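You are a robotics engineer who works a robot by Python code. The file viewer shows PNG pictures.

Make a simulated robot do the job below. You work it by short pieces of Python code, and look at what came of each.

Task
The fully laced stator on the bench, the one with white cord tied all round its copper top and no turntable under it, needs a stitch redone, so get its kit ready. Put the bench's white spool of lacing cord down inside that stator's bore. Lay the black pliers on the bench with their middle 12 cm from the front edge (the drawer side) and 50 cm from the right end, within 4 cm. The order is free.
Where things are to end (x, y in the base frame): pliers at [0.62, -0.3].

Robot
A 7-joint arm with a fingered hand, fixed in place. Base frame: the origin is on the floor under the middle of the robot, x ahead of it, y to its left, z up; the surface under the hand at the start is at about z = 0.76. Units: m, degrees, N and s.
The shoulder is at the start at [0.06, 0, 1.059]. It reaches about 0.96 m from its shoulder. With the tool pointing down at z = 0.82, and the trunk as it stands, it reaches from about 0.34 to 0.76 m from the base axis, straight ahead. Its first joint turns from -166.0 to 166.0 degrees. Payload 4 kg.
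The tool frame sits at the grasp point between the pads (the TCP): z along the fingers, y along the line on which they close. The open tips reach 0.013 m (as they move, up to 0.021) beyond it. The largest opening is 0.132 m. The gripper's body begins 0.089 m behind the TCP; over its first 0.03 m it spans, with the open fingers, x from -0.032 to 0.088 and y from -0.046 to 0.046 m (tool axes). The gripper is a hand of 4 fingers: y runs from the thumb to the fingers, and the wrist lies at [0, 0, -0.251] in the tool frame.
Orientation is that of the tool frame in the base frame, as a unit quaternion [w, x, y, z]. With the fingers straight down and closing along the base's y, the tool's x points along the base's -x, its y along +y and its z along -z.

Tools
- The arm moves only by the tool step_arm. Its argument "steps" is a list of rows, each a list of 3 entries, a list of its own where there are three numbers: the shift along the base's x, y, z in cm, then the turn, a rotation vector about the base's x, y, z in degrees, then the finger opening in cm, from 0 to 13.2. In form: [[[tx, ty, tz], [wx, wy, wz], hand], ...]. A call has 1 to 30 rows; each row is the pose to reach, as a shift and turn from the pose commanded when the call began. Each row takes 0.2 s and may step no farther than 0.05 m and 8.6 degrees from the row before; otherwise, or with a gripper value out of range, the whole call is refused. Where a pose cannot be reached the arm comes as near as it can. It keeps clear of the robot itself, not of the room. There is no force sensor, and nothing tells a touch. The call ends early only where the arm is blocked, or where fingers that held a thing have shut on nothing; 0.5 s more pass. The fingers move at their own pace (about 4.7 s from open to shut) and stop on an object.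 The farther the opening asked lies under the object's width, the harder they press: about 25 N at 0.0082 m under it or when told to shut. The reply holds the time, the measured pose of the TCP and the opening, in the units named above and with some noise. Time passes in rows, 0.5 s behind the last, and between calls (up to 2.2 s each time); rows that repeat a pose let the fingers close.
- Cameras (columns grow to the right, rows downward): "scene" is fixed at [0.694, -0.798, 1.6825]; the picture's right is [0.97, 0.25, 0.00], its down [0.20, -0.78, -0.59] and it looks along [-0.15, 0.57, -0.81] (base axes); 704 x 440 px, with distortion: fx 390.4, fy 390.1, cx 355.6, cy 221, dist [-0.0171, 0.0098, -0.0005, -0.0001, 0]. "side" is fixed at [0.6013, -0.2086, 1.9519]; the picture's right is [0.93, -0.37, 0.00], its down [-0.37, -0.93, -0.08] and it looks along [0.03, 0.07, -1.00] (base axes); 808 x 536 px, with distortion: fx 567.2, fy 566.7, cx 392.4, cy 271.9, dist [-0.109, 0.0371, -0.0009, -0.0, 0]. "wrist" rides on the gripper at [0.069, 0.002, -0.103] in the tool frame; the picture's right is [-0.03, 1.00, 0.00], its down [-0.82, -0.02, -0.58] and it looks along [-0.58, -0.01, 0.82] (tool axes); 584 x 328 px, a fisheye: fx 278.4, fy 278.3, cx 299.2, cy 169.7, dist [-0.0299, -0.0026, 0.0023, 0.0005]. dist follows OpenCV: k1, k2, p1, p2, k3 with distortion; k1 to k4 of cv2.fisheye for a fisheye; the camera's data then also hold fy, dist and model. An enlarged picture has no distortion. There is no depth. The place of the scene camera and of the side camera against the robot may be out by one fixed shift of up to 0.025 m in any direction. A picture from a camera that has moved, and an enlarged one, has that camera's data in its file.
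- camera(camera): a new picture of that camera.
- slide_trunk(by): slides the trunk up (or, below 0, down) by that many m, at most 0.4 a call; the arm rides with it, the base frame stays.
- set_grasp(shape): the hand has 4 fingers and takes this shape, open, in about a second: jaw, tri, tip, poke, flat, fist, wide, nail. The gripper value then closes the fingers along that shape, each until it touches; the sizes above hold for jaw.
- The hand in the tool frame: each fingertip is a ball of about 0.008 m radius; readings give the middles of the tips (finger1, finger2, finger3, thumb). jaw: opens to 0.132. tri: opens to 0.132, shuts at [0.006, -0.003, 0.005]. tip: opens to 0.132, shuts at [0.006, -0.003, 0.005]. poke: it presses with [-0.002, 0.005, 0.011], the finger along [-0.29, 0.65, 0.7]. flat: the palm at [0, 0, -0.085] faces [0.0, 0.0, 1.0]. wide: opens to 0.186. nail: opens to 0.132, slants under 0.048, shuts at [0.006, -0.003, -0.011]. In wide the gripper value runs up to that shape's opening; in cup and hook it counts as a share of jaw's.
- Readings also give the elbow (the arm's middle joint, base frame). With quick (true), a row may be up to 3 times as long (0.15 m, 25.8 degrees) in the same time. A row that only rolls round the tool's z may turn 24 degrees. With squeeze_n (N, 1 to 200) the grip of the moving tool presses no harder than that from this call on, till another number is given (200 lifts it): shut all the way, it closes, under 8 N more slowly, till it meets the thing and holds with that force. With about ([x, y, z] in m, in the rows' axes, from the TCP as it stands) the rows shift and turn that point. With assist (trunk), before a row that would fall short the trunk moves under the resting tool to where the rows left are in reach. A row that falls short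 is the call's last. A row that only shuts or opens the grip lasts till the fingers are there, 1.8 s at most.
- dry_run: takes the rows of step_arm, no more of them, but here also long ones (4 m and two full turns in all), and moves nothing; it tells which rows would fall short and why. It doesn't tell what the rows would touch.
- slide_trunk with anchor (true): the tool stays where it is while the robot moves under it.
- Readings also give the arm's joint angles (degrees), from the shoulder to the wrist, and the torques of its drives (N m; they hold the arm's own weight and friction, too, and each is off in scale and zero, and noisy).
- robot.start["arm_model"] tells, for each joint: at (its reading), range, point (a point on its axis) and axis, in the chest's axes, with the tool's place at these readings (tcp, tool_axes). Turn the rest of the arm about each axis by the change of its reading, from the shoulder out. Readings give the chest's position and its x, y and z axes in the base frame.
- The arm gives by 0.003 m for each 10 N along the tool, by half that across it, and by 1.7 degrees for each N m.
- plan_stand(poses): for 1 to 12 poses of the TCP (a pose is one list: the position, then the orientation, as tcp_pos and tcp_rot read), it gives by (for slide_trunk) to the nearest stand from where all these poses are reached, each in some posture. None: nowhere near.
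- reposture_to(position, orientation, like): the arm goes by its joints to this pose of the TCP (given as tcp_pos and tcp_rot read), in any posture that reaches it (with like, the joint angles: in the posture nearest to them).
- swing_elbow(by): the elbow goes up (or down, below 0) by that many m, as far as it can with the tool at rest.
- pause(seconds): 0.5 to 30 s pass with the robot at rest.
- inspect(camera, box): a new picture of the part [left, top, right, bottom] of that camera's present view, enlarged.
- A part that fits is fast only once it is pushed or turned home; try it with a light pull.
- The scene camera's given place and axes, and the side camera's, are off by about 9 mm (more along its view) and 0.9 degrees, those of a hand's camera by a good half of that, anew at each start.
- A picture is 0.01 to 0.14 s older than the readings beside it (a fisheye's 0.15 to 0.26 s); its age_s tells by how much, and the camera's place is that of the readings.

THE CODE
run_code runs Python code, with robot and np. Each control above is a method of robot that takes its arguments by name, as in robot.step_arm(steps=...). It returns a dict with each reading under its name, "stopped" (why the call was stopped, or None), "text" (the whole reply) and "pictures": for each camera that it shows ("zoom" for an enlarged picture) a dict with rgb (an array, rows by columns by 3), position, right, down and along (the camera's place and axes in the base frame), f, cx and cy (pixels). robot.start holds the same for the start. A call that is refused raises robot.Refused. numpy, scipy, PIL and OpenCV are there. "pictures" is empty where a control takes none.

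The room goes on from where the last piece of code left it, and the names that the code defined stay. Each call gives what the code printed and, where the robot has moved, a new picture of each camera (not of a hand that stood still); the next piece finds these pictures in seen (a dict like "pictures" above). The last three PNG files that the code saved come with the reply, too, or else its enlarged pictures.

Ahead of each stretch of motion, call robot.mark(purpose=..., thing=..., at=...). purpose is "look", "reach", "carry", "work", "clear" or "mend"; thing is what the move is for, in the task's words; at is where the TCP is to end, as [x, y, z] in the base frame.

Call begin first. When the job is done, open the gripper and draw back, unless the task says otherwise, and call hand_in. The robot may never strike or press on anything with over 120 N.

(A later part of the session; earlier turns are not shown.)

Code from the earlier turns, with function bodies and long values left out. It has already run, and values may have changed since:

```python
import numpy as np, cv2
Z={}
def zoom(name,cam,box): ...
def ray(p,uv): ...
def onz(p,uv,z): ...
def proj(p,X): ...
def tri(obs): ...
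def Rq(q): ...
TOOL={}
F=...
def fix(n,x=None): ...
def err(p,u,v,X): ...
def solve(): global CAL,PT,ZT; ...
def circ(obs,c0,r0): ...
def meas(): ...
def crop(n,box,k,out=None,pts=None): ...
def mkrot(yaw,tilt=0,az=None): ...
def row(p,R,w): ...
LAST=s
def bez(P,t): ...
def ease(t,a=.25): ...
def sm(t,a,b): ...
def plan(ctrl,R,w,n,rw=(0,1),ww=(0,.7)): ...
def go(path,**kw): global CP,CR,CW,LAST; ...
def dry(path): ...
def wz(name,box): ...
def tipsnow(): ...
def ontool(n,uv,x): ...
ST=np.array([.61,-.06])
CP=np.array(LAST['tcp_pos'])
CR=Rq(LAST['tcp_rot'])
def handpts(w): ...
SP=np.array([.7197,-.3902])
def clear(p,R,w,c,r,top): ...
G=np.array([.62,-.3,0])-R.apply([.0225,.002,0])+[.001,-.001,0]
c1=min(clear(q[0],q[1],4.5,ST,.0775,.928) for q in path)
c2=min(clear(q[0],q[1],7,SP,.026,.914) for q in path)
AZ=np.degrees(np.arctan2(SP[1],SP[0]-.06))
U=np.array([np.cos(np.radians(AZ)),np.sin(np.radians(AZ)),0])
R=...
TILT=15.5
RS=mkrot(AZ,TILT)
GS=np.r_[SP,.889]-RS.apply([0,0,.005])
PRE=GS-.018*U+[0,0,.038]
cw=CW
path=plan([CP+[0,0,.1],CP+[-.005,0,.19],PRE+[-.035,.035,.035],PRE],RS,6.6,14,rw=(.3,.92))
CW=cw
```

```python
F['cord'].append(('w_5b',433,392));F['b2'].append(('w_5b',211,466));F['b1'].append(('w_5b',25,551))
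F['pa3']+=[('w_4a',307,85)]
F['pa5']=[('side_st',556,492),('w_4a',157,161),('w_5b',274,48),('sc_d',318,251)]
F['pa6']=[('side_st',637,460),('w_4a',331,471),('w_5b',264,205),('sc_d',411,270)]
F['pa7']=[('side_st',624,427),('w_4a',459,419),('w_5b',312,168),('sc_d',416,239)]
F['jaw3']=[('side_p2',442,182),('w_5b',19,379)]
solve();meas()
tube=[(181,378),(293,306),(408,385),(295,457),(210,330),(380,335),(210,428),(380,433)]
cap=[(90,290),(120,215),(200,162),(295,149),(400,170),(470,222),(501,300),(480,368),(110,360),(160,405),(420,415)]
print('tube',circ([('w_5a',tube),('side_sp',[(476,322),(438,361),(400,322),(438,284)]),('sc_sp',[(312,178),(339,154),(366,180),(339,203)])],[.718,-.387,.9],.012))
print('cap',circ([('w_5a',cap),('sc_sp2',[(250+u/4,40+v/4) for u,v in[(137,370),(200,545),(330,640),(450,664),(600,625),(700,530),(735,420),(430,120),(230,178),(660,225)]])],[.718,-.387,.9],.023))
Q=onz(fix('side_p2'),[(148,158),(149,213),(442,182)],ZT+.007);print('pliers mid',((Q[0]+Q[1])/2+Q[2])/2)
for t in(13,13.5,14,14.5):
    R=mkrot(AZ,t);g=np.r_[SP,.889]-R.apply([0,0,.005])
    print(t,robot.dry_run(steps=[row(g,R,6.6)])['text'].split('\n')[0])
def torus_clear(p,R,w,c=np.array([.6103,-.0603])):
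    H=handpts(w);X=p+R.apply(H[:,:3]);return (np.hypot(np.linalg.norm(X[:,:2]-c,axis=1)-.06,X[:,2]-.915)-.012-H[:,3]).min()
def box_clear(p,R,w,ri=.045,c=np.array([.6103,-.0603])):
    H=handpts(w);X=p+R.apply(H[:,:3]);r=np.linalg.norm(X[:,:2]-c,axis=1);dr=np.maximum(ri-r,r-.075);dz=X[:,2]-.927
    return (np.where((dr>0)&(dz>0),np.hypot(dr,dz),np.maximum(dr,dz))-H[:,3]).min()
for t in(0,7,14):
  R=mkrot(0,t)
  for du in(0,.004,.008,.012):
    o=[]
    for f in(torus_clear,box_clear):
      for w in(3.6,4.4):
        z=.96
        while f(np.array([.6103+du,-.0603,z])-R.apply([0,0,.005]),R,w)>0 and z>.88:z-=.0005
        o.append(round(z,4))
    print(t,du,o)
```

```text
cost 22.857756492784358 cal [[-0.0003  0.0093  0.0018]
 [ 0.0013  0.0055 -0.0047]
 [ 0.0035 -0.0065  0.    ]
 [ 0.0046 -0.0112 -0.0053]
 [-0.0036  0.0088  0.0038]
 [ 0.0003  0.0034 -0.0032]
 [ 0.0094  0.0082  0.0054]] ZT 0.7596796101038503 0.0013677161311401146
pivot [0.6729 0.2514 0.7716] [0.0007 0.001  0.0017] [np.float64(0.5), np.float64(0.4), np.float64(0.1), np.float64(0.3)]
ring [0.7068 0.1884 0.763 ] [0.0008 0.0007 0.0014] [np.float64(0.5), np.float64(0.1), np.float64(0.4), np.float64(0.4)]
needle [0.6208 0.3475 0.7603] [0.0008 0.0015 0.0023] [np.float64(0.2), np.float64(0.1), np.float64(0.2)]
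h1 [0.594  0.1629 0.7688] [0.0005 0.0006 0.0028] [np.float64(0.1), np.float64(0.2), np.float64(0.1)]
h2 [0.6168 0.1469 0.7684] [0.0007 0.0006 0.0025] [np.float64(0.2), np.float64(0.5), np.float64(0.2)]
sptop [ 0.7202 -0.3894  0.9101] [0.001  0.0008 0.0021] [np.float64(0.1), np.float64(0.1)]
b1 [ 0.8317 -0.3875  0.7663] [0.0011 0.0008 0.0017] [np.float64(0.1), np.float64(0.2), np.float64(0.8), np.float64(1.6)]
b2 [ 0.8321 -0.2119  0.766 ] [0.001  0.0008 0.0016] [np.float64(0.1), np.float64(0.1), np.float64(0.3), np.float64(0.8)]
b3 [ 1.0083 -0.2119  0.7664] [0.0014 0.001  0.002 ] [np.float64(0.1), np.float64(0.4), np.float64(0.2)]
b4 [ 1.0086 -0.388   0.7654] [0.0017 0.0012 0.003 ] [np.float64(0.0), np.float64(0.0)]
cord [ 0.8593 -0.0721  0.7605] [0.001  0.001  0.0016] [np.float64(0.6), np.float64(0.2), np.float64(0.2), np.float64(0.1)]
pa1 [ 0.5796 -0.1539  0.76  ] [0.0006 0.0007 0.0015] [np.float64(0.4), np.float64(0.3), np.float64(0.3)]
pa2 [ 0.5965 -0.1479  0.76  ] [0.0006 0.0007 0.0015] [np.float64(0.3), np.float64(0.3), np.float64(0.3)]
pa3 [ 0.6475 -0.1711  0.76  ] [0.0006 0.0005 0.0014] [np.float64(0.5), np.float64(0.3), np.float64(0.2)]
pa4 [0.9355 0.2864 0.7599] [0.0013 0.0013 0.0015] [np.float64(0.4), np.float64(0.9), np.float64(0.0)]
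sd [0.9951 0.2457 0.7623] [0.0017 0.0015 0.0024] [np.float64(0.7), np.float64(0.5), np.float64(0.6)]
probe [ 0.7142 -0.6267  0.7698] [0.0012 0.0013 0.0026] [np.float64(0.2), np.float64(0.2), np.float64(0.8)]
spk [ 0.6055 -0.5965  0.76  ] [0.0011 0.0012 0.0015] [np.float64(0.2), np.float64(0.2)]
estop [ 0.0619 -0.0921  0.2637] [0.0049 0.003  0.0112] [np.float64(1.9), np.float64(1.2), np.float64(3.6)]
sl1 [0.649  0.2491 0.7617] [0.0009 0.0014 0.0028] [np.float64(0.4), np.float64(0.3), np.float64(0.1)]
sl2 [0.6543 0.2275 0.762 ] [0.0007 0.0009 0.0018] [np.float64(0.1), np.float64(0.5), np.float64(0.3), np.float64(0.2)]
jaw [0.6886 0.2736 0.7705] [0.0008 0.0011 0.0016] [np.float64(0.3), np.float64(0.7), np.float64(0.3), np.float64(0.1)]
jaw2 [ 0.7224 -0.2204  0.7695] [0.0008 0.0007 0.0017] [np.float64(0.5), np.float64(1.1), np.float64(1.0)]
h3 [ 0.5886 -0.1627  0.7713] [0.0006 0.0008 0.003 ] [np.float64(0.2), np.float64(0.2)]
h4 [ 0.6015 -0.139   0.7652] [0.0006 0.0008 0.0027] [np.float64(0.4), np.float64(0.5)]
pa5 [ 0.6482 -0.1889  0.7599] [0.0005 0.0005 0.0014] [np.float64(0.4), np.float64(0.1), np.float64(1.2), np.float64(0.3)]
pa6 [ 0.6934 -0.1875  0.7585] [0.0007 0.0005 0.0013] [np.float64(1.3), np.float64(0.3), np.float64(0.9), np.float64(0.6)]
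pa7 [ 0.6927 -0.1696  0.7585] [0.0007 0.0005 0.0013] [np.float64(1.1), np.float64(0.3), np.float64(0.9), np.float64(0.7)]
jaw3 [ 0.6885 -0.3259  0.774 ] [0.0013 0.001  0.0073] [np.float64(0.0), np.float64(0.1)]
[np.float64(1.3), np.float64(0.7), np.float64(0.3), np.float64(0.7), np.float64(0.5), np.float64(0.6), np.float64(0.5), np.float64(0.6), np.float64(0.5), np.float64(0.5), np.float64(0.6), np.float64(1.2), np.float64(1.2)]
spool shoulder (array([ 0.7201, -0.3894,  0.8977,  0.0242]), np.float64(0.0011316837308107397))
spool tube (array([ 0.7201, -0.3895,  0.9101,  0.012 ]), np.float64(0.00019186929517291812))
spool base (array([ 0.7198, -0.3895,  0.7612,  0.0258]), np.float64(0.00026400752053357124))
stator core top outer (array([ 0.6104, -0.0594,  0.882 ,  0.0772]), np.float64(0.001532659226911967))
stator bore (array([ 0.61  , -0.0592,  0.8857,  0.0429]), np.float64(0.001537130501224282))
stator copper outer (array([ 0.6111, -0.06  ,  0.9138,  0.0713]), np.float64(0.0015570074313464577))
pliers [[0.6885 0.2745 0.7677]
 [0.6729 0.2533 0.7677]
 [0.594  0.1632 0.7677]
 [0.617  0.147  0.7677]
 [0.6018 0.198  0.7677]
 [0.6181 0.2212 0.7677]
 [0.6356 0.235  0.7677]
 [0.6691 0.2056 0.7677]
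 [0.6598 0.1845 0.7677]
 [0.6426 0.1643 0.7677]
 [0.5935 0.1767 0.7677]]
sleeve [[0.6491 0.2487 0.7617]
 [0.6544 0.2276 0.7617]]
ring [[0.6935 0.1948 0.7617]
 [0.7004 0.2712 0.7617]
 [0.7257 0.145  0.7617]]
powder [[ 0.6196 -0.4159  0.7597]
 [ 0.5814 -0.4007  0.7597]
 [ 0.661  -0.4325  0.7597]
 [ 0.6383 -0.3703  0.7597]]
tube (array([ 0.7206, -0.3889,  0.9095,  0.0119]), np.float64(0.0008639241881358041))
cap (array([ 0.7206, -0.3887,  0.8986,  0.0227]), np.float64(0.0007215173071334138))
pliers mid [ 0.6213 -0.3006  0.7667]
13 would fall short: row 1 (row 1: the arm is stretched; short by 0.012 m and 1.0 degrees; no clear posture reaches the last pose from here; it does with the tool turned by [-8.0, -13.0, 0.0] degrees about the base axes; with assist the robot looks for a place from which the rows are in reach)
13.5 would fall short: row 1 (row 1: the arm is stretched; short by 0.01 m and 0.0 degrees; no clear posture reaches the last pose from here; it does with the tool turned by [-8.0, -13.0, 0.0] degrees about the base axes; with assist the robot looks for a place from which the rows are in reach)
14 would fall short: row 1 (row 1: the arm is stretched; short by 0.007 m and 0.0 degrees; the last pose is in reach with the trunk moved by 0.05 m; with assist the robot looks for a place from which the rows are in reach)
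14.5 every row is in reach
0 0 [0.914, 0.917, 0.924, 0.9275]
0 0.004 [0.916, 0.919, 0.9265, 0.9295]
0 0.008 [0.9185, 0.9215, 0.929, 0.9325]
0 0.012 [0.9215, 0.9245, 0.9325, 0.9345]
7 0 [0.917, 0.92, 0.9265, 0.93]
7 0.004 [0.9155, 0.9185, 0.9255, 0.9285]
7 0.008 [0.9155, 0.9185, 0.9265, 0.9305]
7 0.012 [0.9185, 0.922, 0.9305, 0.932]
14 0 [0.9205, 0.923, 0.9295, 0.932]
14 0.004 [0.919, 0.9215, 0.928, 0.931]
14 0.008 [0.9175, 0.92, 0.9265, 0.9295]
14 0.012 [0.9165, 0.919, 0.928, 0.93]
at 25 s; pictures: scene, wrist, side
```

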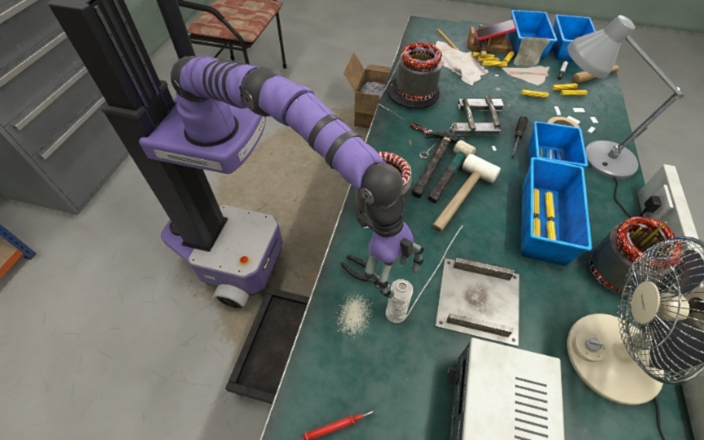

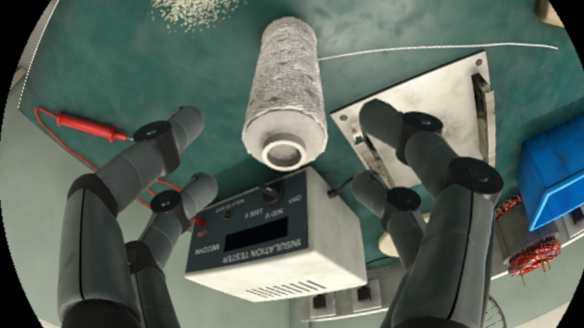

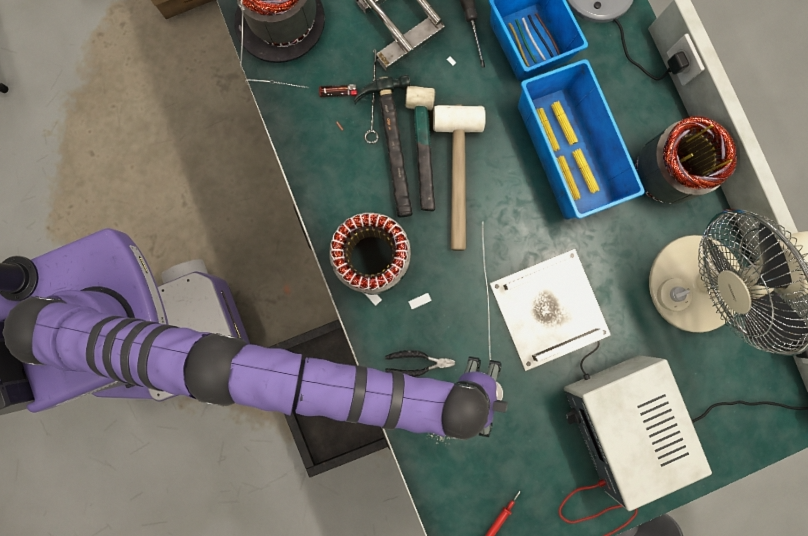

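```python
SP=np.array([.7205,-.3889]);OFF=np.array([-.0005,.0011,.0002])
GS=np.r_[SP,.8875]-RS.apply([0,0,.005])-OFF
path=plan([GS+[0,0,.022]-.004*U,GS],RS,6.0,5,ww=(.2,1))+[(GS,RS,0.0)]
if dry(path):
    robot.mark(purpose='reach',thing='white spool of lacing cord',at=list(GS))
    go(path,squeeze_n=16)
```

```text
every row is in reach
fingertips at the last pose, as now bent (base frame): [[0.726, -0.345, 0.883], [0.756, -0.363, 0.893], [0.715, -0.433, 0.892], [0.684, -0.415, 0.883]]
time_s: 29.2
tcp_pos: [0.7195, -0.3878, 0.8938]
tcp_rot: [0.129, 0.263, 0.956, -0.035]
width: 0.0308
shape: jaw
fingertips: [[0.018, 0.0239, 0.0045], [-0.0177, 0.0247, 0.0051], [-0.0185, -0.0215, 0.0046], [0.0195, -0.0215, 0.0053]]
joint angles: [29.6, 74.2, -5.6, 20.4, 5.8, 70.1, -91.0]
joint torques: [0.43, -26.17, 0.29, -7.53, 0.03, -0.54, 0.07]
elbow: [0.3753, -0.1839, 1.1217]
joints allow a turn about the tool's z of: [270.0, -80.0]
trunk travel left (down, up): [-0.504, 0.086]
chest position: [0.0009, -0.0001, 1.0588]
chest axes: [[1.0, 0.0, -0.0004], [0.0, 1.0, 0.0001], [0.0004, -0.0001, 1.0]]
stopped None cmd [ 0.7198 -0.3893  0.8921] err [-0.0003  0.0015  0.0017] [ 0.1199  0.0973 -0.1529]
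at 29 s; pictures: scene, wrist, side
```

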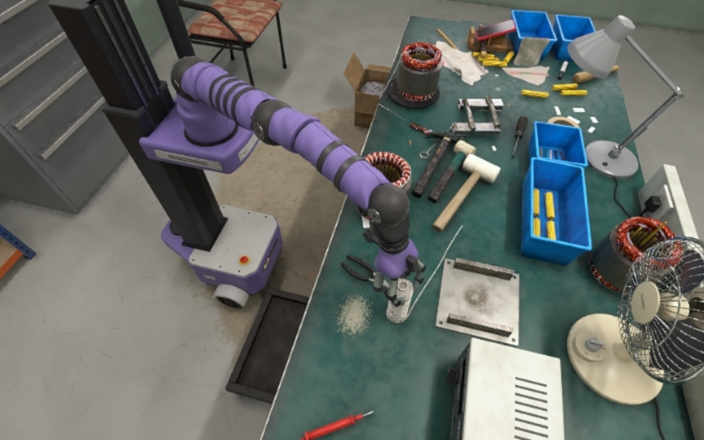

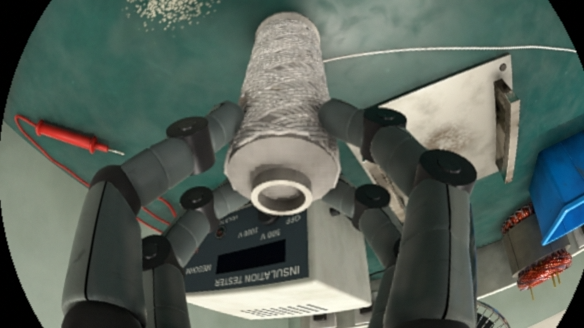

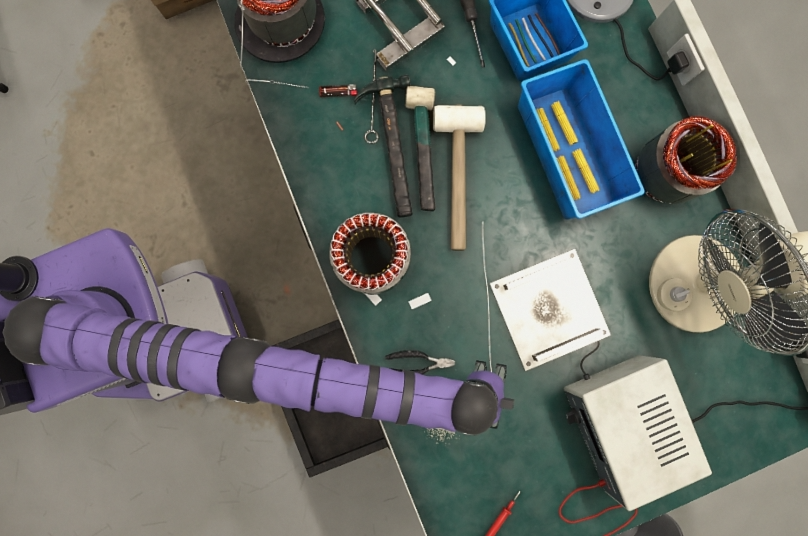

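```python
wz('w_6a',[205,85,365,235]);ZG=LAST['tcp_pos'][2]
path=plan([CP+[0,0,.015]-.001*U,CP+[0,0,.035]-.008*U],RS,0.0,4)
if dry(path):
    robot.mark(purpose='carry',thing='white spool of lacing cord',at=[.617,-.06,.925])
    go(path)
    wz('w_7a',[205,85,365,235]);zoom('sc_7','scene',[360,235,440,330])
    def shift(a,b,box):
        l,t,r,bt=box;g=lambda n:cv2.cvtColor(Z[n]['rgb'],cv2.COLOR_RGB2GRAY)[t:bt,l:r].astype(np.float32)
        return cv2.phaseCorrelate(g(a),g(b),cv2.createHanningWindow((r-l,bt-t),cv2.CV_32F))
    print(shift('w_6a','w_7a',(160,100,420,480)))
```

```text
w_6a {'position': array([ 0.6407, -0.3394,  0.9729]), 'right': array([0.5318, 0.8468, 0.0082]), 'down': array([ 0.5339, -0.3428,  0.7729]), 'along': array([ 0.6573, -0.4067, -0.6344]), 'f': 946.8, 'cx': 346.9, 'cy': 329.3, 'age_s': 0.176}
every row is in reach
fingertips at the last pose, as now bent (base frame): [[0.711, -0.356, 0.918], [0.741, -0.373, 0.928], [0.717, -0.413, 0.928], [0.686, -0.395, 0.918]]
time_s: 30.3
tcp_pos: [0.7132, -0.3845, 0.9274]
tcp_rot: [0.129, 0.263, 0.956, -0.035]
width: 0.0306
shape: jaw
fingertips: [[0.0181, 0.0231, 0.0054], [-0.0179, 0.0234, 0.0038], [-0.0185, -0.0215, 0.0046], [0.0195, -0.0215, 0.0053]]
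joint angles: [29.4, 68.6, -5.5, 26.1, 5.6, 69.9, -91.2]
joint torques: [-0.35, -26.22, -0.1, -8.31, -0.04, -0.5, 0.02]
elbow: [0.3699, -0.182, 1.1589]
joints allow a turn about the tool's z of: [270.0, -80.0]
trunk travel left (down, up): [-0.504, 0.086]
chest position: [0.0011, 0.0001, 1.0601]
chest axes: [[1.0, 0.0, -0.0005], [0.0, 1.0, 0.0002], [0.0005, -0.0002, 1.0]]
stopped None cmd [ 0.713  -0.3852  0.9271] err [0.0002 0.0007 0.0003] [ 0.1199  0.0973 -0.1529]
w_7a {'position': array([ 0.6333, -0.3348,  1.008 ]), 'right': array([0.5305, 0.8476, 0.0078]), 'down': array([ 0.5333, -0.3409,  0.7742]), 'along': array([ 0.6589, -0.4065, -0.6329]), 'f': 946.8, 'cx': 346.9, 'cy': 329.3, 'age_s': 0.162}
sc_7 (442, 704, 3) {'position': array([ 0.694 , -0.798 ,  1.6825]), 'right': array([0.9681, 0.2505, 0.    ]), 'down': array([ 0.2024, -0.7823, -0.5891]), 'along': array([-0.1476,  0.5704, -0.808 ]), 'f': 1807.2, 'cx': 145.8, 'cy': -64.8, 'age_s': 0.111}
((-2.4653387182828794, 0.04395307841903673), 0.8613335685965455)
at 30 s; pictures: scene, wrist, side, w_6a.png, w_7a.png, sc_7.png
```

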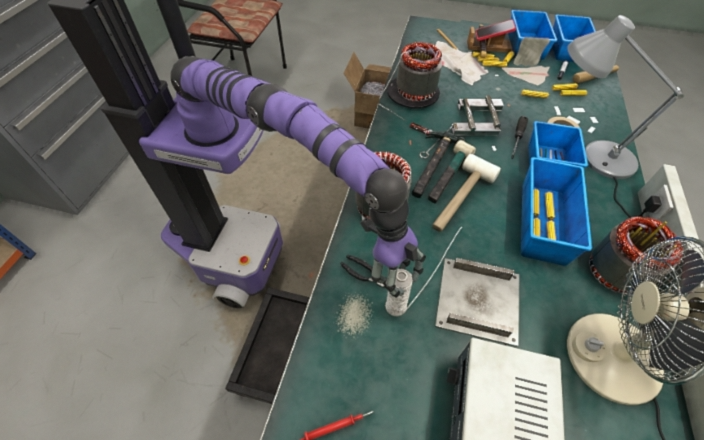

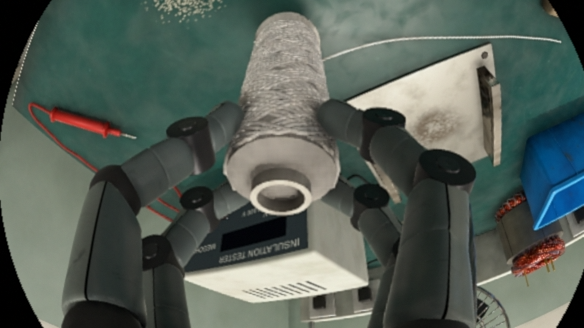

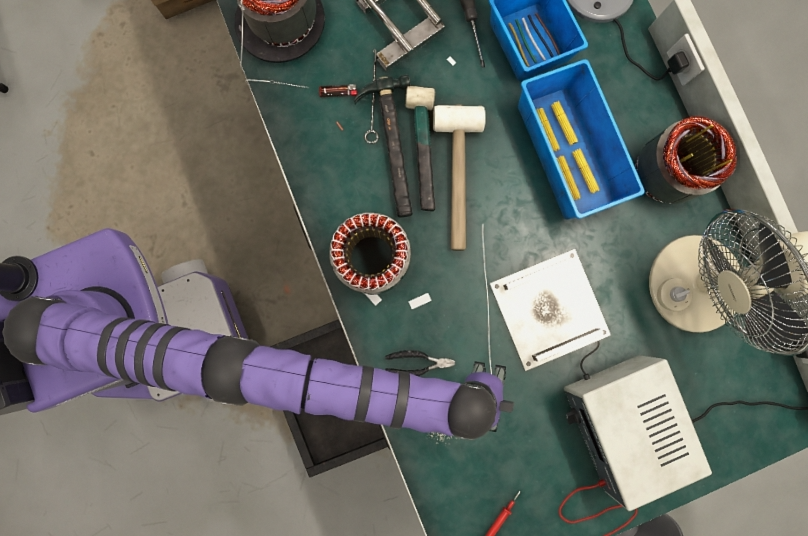

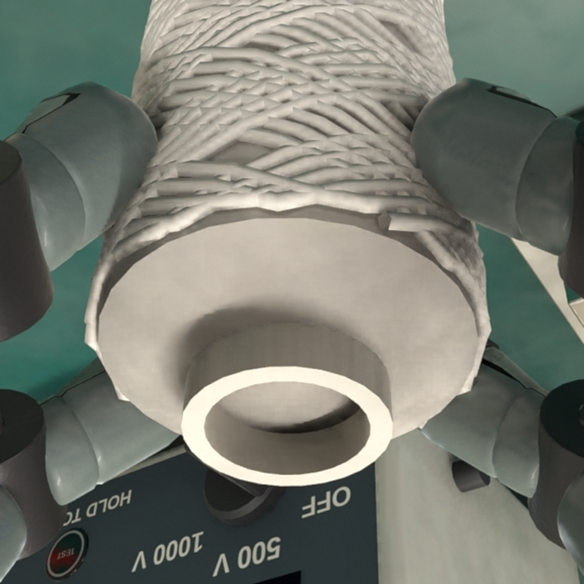

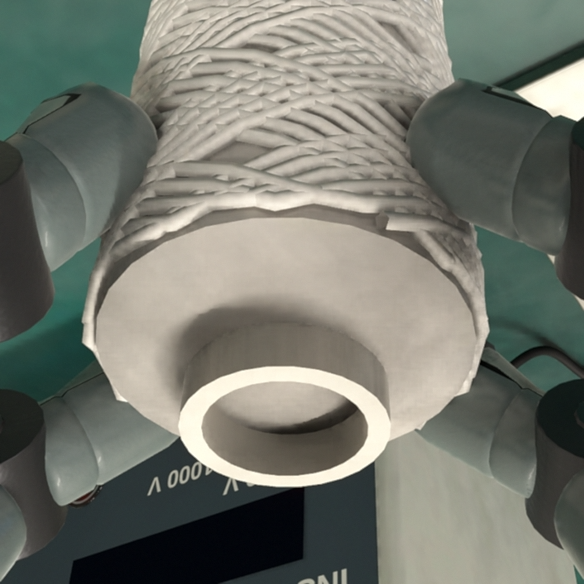

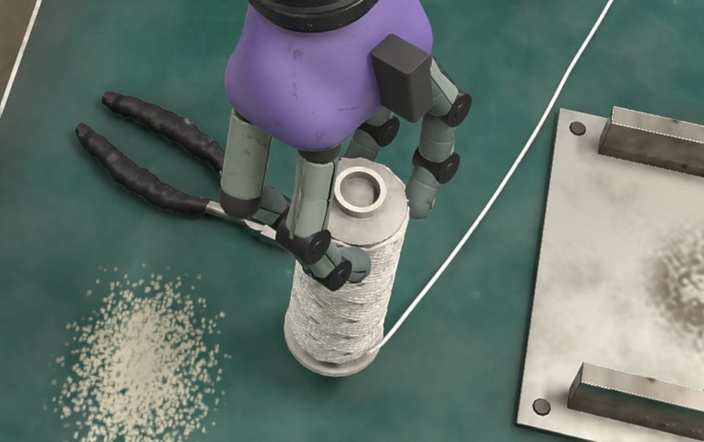

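```python
ST=np.array([.6103,-.0595]);OFF=np.array([0,.001,.0003])
AB=np.r_[ST,1.078]-.001*U-OFF+.003*U
path=plan([CP+[-.02,.02,.09],[.65,-.27,1.12],[AB[0]+.003,AB[1]-.03,1.125],AB],RS,0.0,20)
for p,R,w in path: print(p,round(np.linalg.norm(p[:2]-ST)-.077-.026,3),round(p[2]-.134-.927,3))
ok=all(np.linalg.norm(p[:2]-ST)-.103>.03 or p[2]-.134-.927>.014 for p,R,w in path);print(ok)
if ok and dry(path):
    go(path)
    wz('w_8a',[205,85,365,235]);print(shift('w_6a','w_8a',(160,100,420,480)))
    wz('w_8b',[195,0,385,130]);zoom('sc_8','scene',[340,85,440,230]);zoom('side_8','side',[310,190,440,320])
```

```text
[ 0.7124 -0.3846  0.9298] 0.238 -0.131
[ 0.7105 -0.3825  0.9377] 0.235 -0.123
[ 0.7072 -0.3781  0.9507] 0.23 -0.11
[ 0.7024 -0.3705  0.9681] 0.221 -0.093
[ 0.6958 -0.3582  0.9892] 0.208 -0.072
[ 0.6881 -0.3418  1.0107] 0.19 -0.05
[ 0.6804 -0.323   1.0301] 0.17 -0.031
[ 0.6726 -0.3022  1.0474] 0.148 -0.014
[ 0.6649 -0.2798  1.0624] 0.124 0.001
[ 0.6573 -0.2559  1.0752] 0.099 0.014
[ 0.65   -0.231   1.0857] 0.073 0.025
[ 0.6428 -0.205   1.0939] 0.046 0.033
[ 0.636  -0.1784  1.0997] 0.019 0.039
[ 0.6295 -0.1513  1.1028] -0.009 0.042
[ 0.6234 -0.1238  1.1027] -0.037 0.042
[ 0.6183 -0.0993  1.0992] -0.062 0.038
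[ 0.6149 -0.081   1.0931] -0.081 0.032
[ 0.613  -0.0691  1.0859] -0.093 0.025
[ 0.6122 -0.0631  1.08  ] -0.099 0.019
[ 0.612  -0.0615  1.0777] -0.1 0.017
True
every row is in reach
fingertips at the last pose, as now bent (base frame): [[0.609, -0.033, 1.069], [0.639, -0.05, 1.079], [0.616, -0.089, 1.078], [0.586, -0.071, 1.068]]
time_s: 34.8
tcp_pos: [0.6107, -0.0609, 1.0789]
tcp_rot: [0.129, 0.263, 0.956, -0.035]
width: 0.0298
shape: jaw
fingertips: [[0.0181, 0.0231, 0.0054], [-0.0179, 0.0234, 0.0038], [-0.0185, -0.0215, 0.0046], [0.0195, -0.0215, 0.0053]]
joint angles: [-2.8, 21.4, -8.1, 87.1, -4.4, 57.8, -61.8]
joint torques: [0.15, -15.68, -0.18, -8.33, -0.12, -0.33, -0.05]
elbow: [0.2295, 0.0052, 1.392]
joints allow a turn about the tool's z of: [280.0, -120.0]
trunk travel left (down, up): [-0.504, 0.086]
chest position: [0.0008, 0.0007, 1.0593]
chest axes: [[1.0, 0.0, -0.0003], [0.0, 1.0, 0.0], [0.0003, 0.0, 1.0]]
stopped None cmd [ 0.612  -0.0615  1.0777] err [-0.0013  0.0006  0.0012] [ 0.1199  0.0973 -0.1529]
w_8a {'position': array([ 0.5328, -0.0096,  1.1581]), 'right': array([0.5307, 0.8474, 0.0101]), 'down': array([ 0.5306, -0.3417,  0.7756]), 'along': array([ 0.6608, -0.4063, -0.631 ]), 'f': 946.8, 'cx': 346.9, 'cy': 329.3, 'age_s': 0.154}
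((-3.933646250723342, 0.19298121180568728), 0.7874657392501831)
w_8b {'position': array([ 0.5327, -0.0097,  1.1582]), 'right': array([0.5308, 0.8474, 0.0102]), 'down': array([ 0.5306, -0.3418,  0.7756]), 'along': array([ 0.6607, -0.4063, -0.6311]), 'f': 694.9, 'cx': 323.4, 'cy': 605.3, 'age_s': 0.155}
sc_8 (442, 704, 3) {'position': array([ 0.694 , -0.798 ,  1.6825]), 'right': array([0.9681, 0.2505, 0.    ]), 'down': array([ 0.2024, -0.7823, -0.5891]), 'along': array([-0.1476,  0.5704, -0.808 ]), 'f': 1186.2, 'cx': 247.1, 'cy': 414.1, 'age_s': 0.07}
side_8 (539, 808, 3) {'position': array([ 0.6013, -0.2086,  1.9519]), 'right': array([ 0.9298, -0.3682,  0.    ]), 'down': array([-0.367 , -0.9268, -0.0797]), 'along': array([ 0.0293,  0.0741, -0.9968]), 'f': 2338.9, 'cx': 476.1, 'cy': 339.3, 'age_s': 0.075}
at 35 s; pictures: scene, wrist, side, w_8b.png, sc_8.png, side_8.png
```

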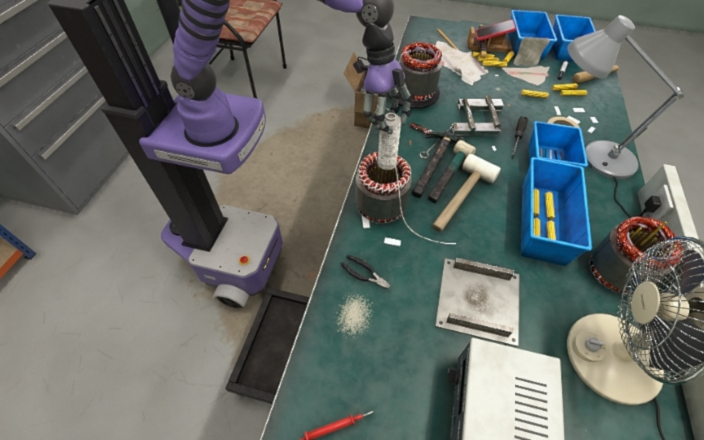

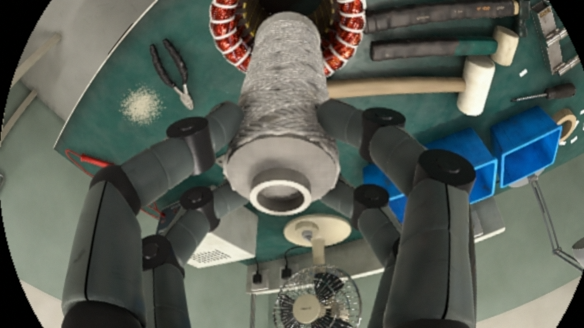

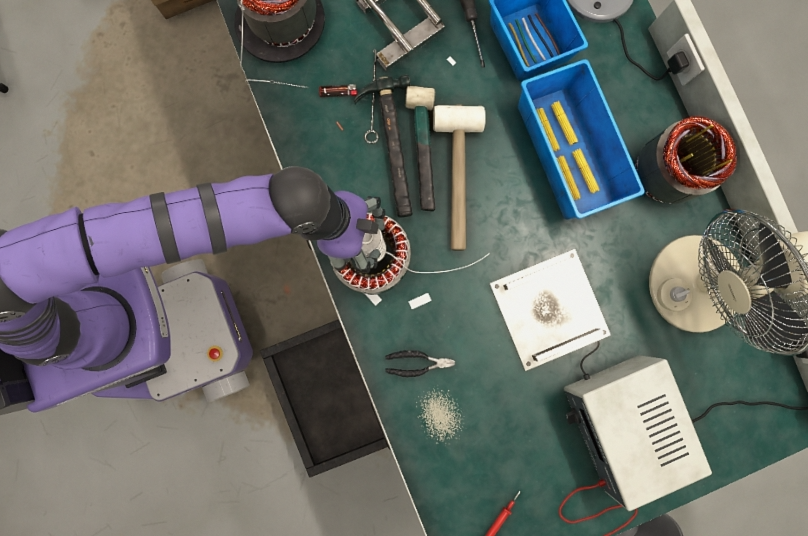

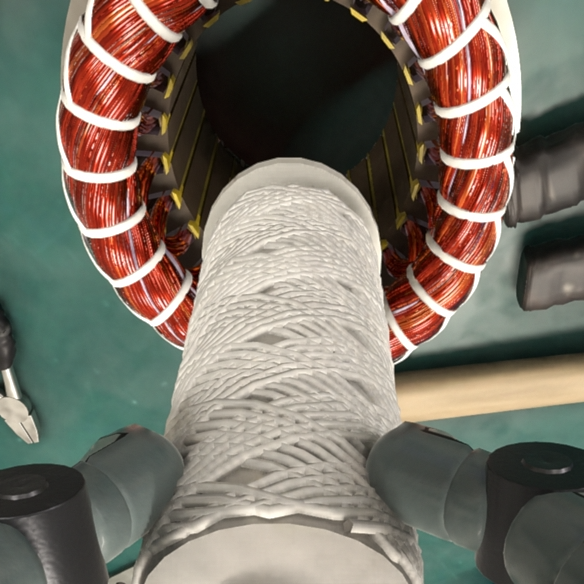

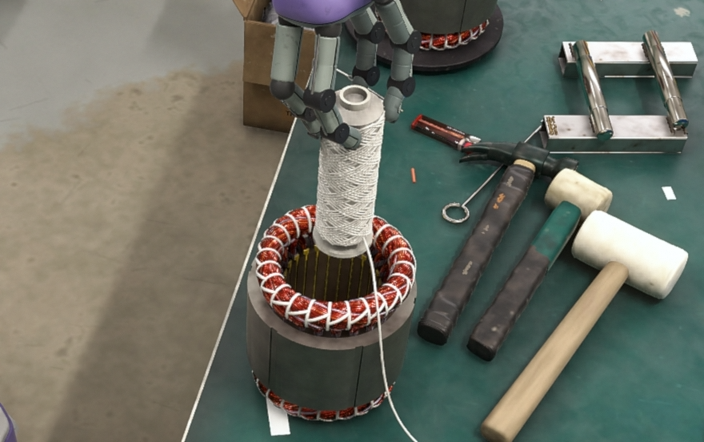

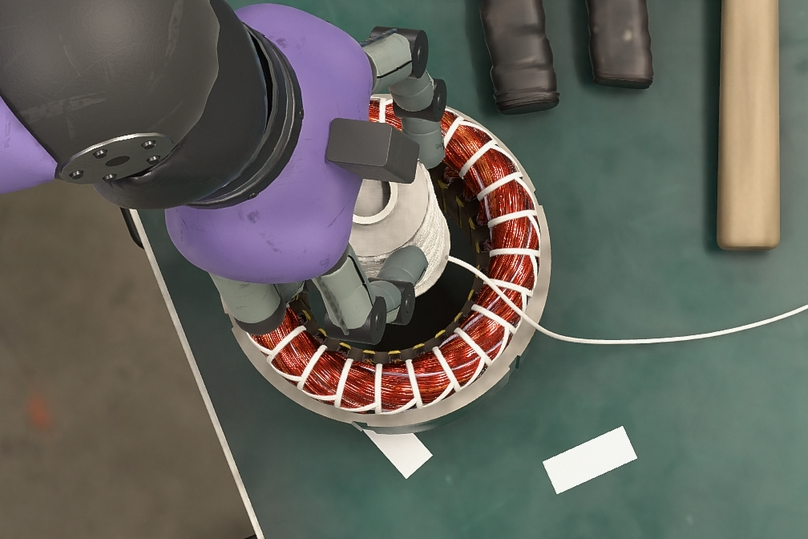

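```python
def torus_clear(p,R,w,c=ST):
    H=handpts(w);X=p+R.apply(H[:,:3]);return (np.hypot(np.linalg.norm(X[:,:2]-c,axis=1)-.06,X[:,2]-.9135)-.012-H[:,3]).min()
print('base',circ([('w_8b',[(203,240),(215,200),(250,167),(290,157),(335,170),(365,200),(381,245)]),('sc_8',[(313,235),(320,249),(340,258),(360,253)]),('side_8',[(449,240),(440,276),(418,295)])],[.61,-.06,.945],.025))
print('bore',circ([('w_8b',[(170,80),(165,122),(168,163),(180,197),(198,227),(412,78),(420,113),(422,150),(415,188),(400,218),(358,19)]),('sc_st',[(325,116),(360,117),(393,133),(290,133)])],[.61,-.06,.885],.043))
for du in(.004,.006,.008,.01):
    for z in(.93,.926,.922,.92):print(du,z,[round(torus_clear(np.r_[ST,z]+(du-.0013)*U,RS,w),4) for w in(3,3.9)])
OFF=np.array([-.0006,.0008,.0006])
G=np.r_[ST,.930]+.007*U-OFF
path=plan([CP+[0,0,-.08],G+[0,0,.03],G],RS,0.0,13)
if dry(path):
    go(path)
    wz('w_9a',[205,85,365,235]);print(shift('w_6a','w_9a',(160,100,420,480)))
    wz('w_9b',[120,30,450,290]);zoom('sc_9','scene',[345,125,425,205]);zoom('side_9','side',[320,200,420,300])
```

```text
base (array([ 0.6162, -0.0604,  0.9468,  0.0262]), np.float64(0.0015690013204954882))
bore (array([ 0.6105, -0.0569,  0.883 ,  0.0437]), np.float64(0.00199654323868418))
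0.004 0.93 [np.float64(0.0067), np.float64(0.0046)]
0.004 0.926 [np.float64(0.0036), np.float64(0.0015)]
0.004 0.922 [np.float64(0.0006), np.float64(-0.0015)]
0.004 0.92 [np.float64(-0.0008), np.float64(-0.003)]
0.006 0.93 [np.float64(0.0073), np.float64(0.005)]
0.006 0.926 [np.float64(0.0041), np.float64(0.002)]
0.006 0.922 [np.float64(0.0011), np.float64(-0.001)]
0.006 0.92 [np.float64(-0.0002), np.float64(-0.0025)]
0.008 0.93 [np.float64(0.0077), np.float64(0.0054)]
0.008 0.926 [np.float64(0.0045), np.float64(0.0025)]
0.008 0.922 [np.float64(0.0016), np.float64(-0.0006)]
0.008 0.92 [np.float64(0.0003), np.float64(-0.0021)]
0.01 0.93 [np.float64(0.0081), np.float64(0.0058)]
0.01 0.926 [np.float64(0.0049), np.float64(0.0029)]
0.01 0.922 [np.float64(0.0021), np.float64(-0.0002)]
0.01 0.92 [np.float64(0.0008), np.float64(-0.0017)]
every row is in reach
fingertips at the last pose, as now bent (base frame): [[0.614, -0.035, 0.92], [0.644, -0.052, 0.931], [0.621, -0.091, 0.93], [0.59, -0.073, 0.92]]
time_s: 38.1
tcp_pos: [0.617, -0.0633, 0.9304]
tcp_rot: [0.129, 0.263, 0.956, -0.035]
width: 0.0298
shape: jaw
fingertips: [[0.0181, 0.0231, 0.0054], [-0.0179, 0.0234, 0.0038], [-0.0185, -0.0215, 0.0046], [0.0195, -0.0215, 0.0053]]
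joint angles: [-2.1, 31.2, -7.5, 99.0, -5.0, 36.2, -59.4]
joint torques: [-0.22, -17.82, -0.4, -6.55, -0.06, -0.38, 0.06]
elbow: [0.2832, 0.0056, 1.3545]
joints allow a turn about the tool's z of: [280.0, -150.0]
trunk travel left (down, up): [-0.504, 0.086]
chest position: [0.0008, 0.0007, 1.0593]
chest axes: [[1.0, 0.0, -0.0003], [0.0, 1.0, 0.0], [0.0003, 0.0, 1.0]]
stopped None cmd [ 0.6169 -0.0639  0.9294] err [0.0001 0.0006 0.001 ] [ 0.1199  0.0973 -0.1529]
w_9a {'position': array([ 0.5389, -0.0134,  1.0102]), 'right': array([0.531 , 0.8474, 0.0082]), 'down': array([ 0.5329, -0.3414,  0.7742]), 'along': array([ 0.6588, -0.4067, -0.6328]), 'f': 946.8, 'cx': 346.9, 'cy': 329.3, 'age_s': 0.183}
((-4.308454276234585, 0.38279372445020954), 0.8190045838002805)
w_9b {'position': array([ 0.5388, -0.0134,  1.0102]), 'right': array([0.531 , 0.8474, 0.0081]), 'down': array([ 0.533 , -0.3414,  0.7742]), 'along': array([ 0.6588, -0.4067, -0.6329]), 'f': 375.7, 'cx': 326.3, 'cy': 313.3, 'age_s': 0.183}
sc_9 (442, 704, 3) {'position': array([ 0.694 , -0.798 ,  1.6825]), 'right': array([0.9681, 0.2505, 0.    ]), 'down': array([ 0.2024, -0.7823, -0.5891]), 'along': array([-0.1476,  0.5704, -0.808 ]), 'f': 2149.8, 'cx': 189.8, 'cy': 529.7, 'age_s': 0.098}
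side_9 (539, 808, 3) {'position': array([ 0.6013, -0.2086,  1.9519]), 'right': array([ 0.9298, -0.3682,  0.    ]), 'down': array([-0.367 , -0.9268, -0.0797]), 'along': array([ 0.0293,  0.0741, -0.9968]), 'f': 3043.5, 'cx': 524.5, 'cy': 387.2, 'age_s': 0.103}
at 38 s; pictures: scene, wrist, side, w_9b.png, sc_9.png, side_9.png
```

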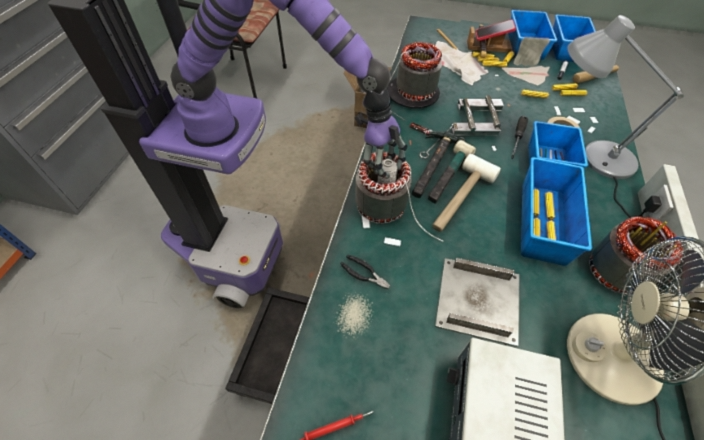

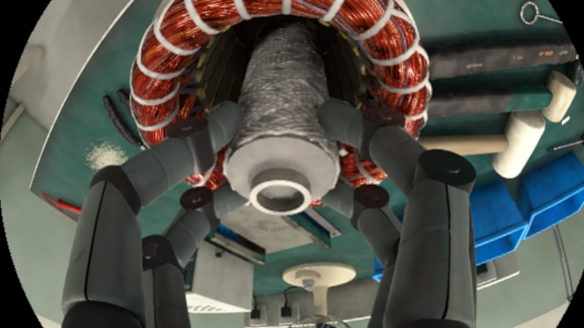

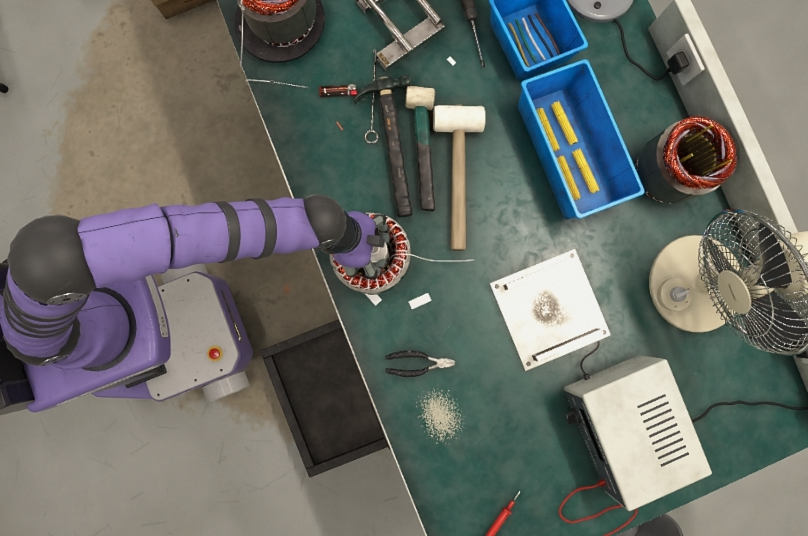

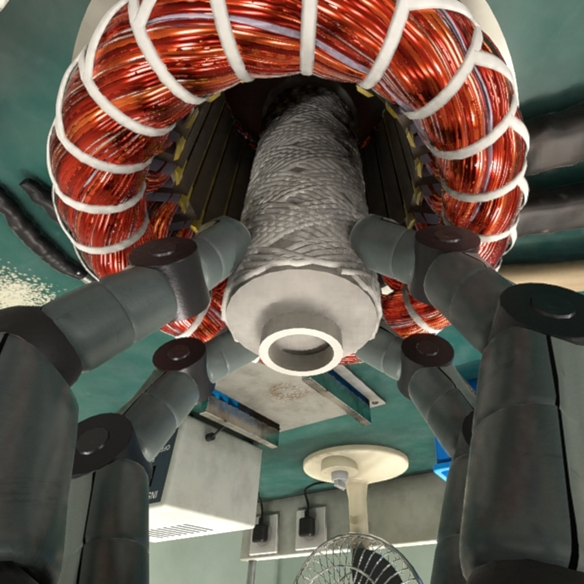

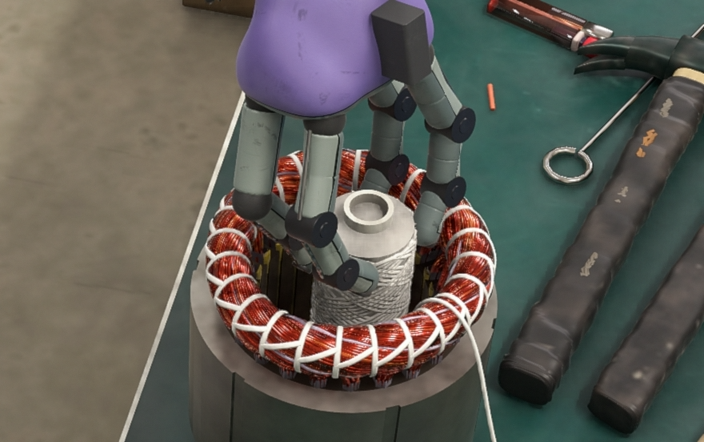

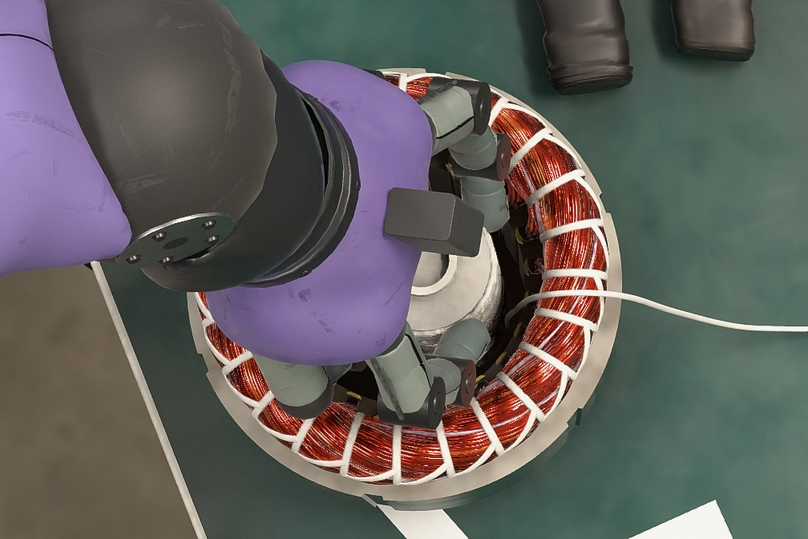

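```python
G=CP+[0,0,-.008]+RS.apply([0,-.001,0])
go(plan([G],RS,0.0,3))
e=np.array(LAST['tcp_pos'])-CP
if np.linalg.norm(e)<.004:
    go([(CP,CR,0.0)],squeeze_n=1)
wz('w_10a',[205,85,365,235]);print(shift('w_6a','w_10a',(160,100,420,480)))
zoom('sc_10','scene',[345,125,425,205])
```

```text
time_s: 39.3
tcp_pos: [0.6168, -0.0636, 0.9217]
tcp_rot: [0.129, 0.263, 0.956, -0.035]
width: 0.0298
shape: jaw
fingertips: [[0.0181, 0.0231, 0.0054], [-0.0179, 0.0234, 0.0038], [-0.0185, -0.0215, 0.0046], [0.0195, -0.0215, 0.0053]]
joint angles: [-2.1, 31.8, -7.4, 99.6, -5.1, 35.1, -59.3]
joint torques: [0.41, -18.13, -0.97, -6.19, -0.15, -0.48, -0.04]
elbow: [0.2876, 0.0046, 1.3533]
joints allow a turn about the tool's z of: [280.0, -150.0]
trunk travel left (down, up): [-0.504, 0.086]
chest position: [0.0008, 0.0007, 1.0593]
chest axes: [[1.0, 0.0, -0.0003], [0.0, 1.0, 0.0], [0.0003, 0.0, 1.0]]
stopped None cmd [ 0.6164 -0.0647  0.9214] err [0.0004 0.0011 0.0003] [ 0.1199  0.0973 -0.1529]
time_s: 40.0
tcp_pos: [0.6167, -0.0637, 0.9219]
tcp_rot: [0.129, 0.263, 0.956, -0.035]
width: 0.0312
shape: jaw
fingertips: [[0.0178, 0.025, 0.0049], [-0.018, 0.024, 0.0051], [-0.0183, -0.0225, 0.0049], [0.0178, -0.0227, 0.0048]]
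joint angles: [-2.1, 31.8, -7.4, 99.6, -5.1, 35.1, -59.3]
joint torques: [-0.34, -17.89, -0.54, -6.67, -0.13, -0.33, 0.06]
elbow: [0.2876, 0.0046, 1.3533]
joints allow a turn about the tool's z of: [280.0, -150.0]
trunk travel left (down, up): [-0.504, 0.086]
chest position: [0.0008, 0.0007, 1.0593]
chest axes: [[1.0, 0.0, -0.0003], [0.0, 1.0, 0.0], [0.0003, 0.0, 1.0]]
stopped None cmd [ 0.6164 -0.0647  0.9214] err [0.0003 0.001  0.0005] [ 0.1199  0.0973 -0.1529]
w_10a {'position': array([ 0.5368, -0.0139,  1.0031]), 'right': array([0.5305, 0.8476, 0.0095]), 'down': array([ 0.5329, -0.3422,  0.7739]), 'along': array([ 0.6592, -0.4055, -0.6332]), 'f': 946.8, 'cx': 346.9, 'cy': 329.3, 'age_s': 0.175}
((-6.659518759467403, 0.22200737619300526), 0.8087564096038724)
sc_10 (442, 704, 3) {'position': array([ 0.694 , -0.798 ,  1.6825]), 'right': array([0.9681, 0.2505, 0.    ]), 'down': array([ 0.2024, -0.7823, -0.5891]), 'along': array([-0.1476,  0.5704, -0.808 ]), 'f': 2149.8, 'cx': 189.8, 'cy': 529.7, 'age_s': 0.057}
at 40 s; pictures: scene, wrist, side, w_10a.png, sc_10.png
```

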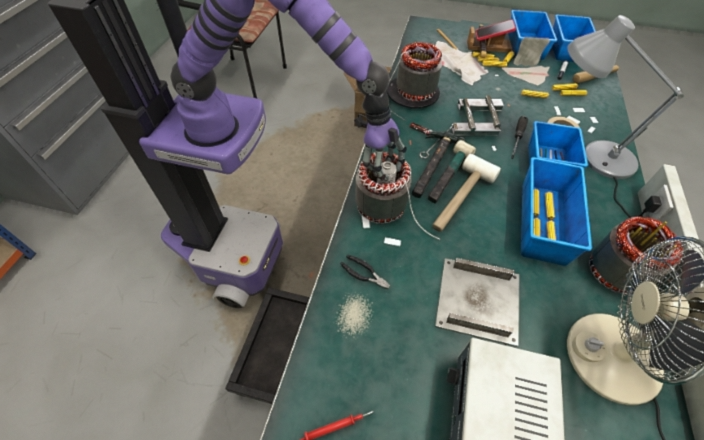

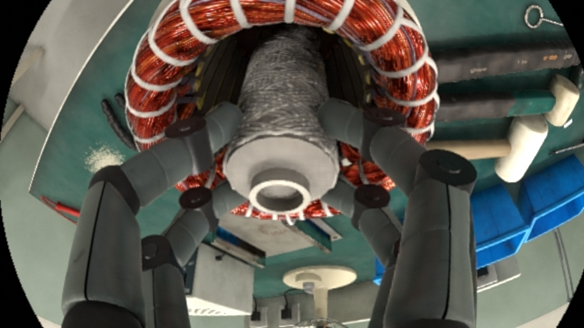

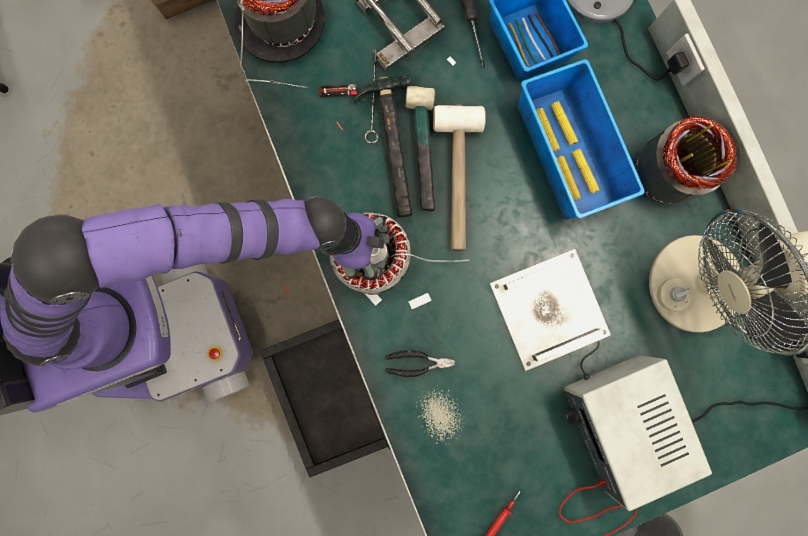

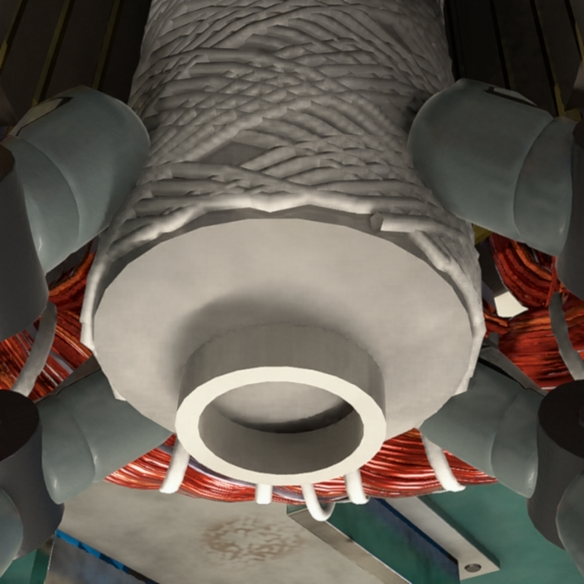

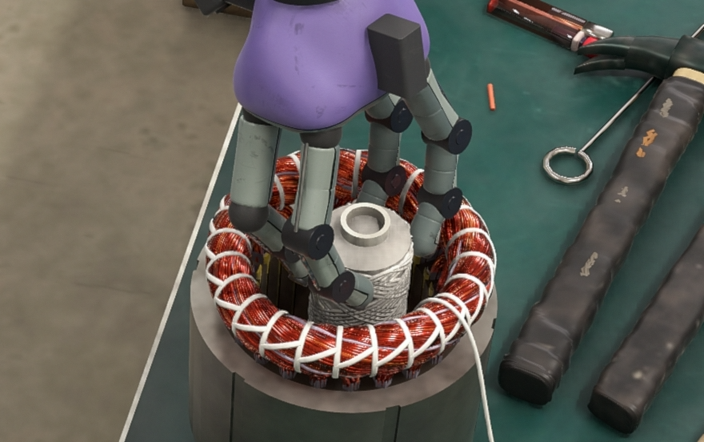

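```python
robot.mark(purpose='clear',thing='white spool of lacing cord',at=[.53,-.02,1.08])
go([(CP,CR,3.6)])
Z['w_11']=robot.camera(camera='wrist')['pictures']['wrist'];TOOL['w_11']=(np.array(LAST['tcp_pos']),Rq(LAST['tcp_rot']))
wz('w_11a',[185,20,385,220]);zoom('sc_11','scene',[345,125,425,205])
```

```text
time_s: 41.5
tcp_pos: [0.6145, -0.0638, 0.9219]
tcp_rot: [0.129, 0.263, 0.956, -0.035]
width: 0.0356
shape: jaw
fingertips: [[0.0177, 0.0263, 0.0054], [-0.0179, 0.0262, 0.0048], [-0.0185, -0.0264, 0.0052], [0.0189, -0.0259, 0.0049]]
joint angles: [-2.1, 31.7, -7.4, 99.8, -5.1, 34.9, -59.3]
joint torques: [0.04, -16.37, -0.44, -5.6, -0.1, -0.28, 0.02]
elbow: [0.2876, 0.0046, 1.3533]
joints allow a turn about the tool's z of: [280.0, -150.0]
trunk travel left (down, up): [-0.504, 0.086]
chest position: [0.0007, 0.0007, 1.0594]
chest axes: [[1.0, 0.0, -0.0002], [0.0, 1.0, 0.0], [0.0002, 0.0, 1.0]]
stopped None cmd [ 0.6164 -0.0647  0.9214] err [-0.0019  0.0009  0.0005] [ 0.1199  0.0973 -0.1529]
w_11a {'position': array([ 0.5363, -0.0151,  1.003 ]), 'right': array([0.5329, 0.8461, 0.0084]), 'down': array([ 0.5323, -0.343 ,  0.774 ]), 'along': array([ 0.6577, -0.4079, -0.6332]), 'f': 681.6, 'cx': 338.3, 'cy': 447.2, 'age_s': 0.172}
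sc_11 (442, 704, 3) {'position': array([ 0.694 , -0.798 ,  1.6825]), 'right': array([0.9681, 0.2505, 0.    ]), 'down': array([ 0.2024, -0.7823, -0.5891]), 'along': array([-0.1476,  0.5704, -0.808 ]), 'f': 2149.8, 'cx': 189.8, 'cy': 529.7, 'age_s': 0.088}
at 42 s; pictures: scene, wrist, side, w_11a.png, sc_11.png
```

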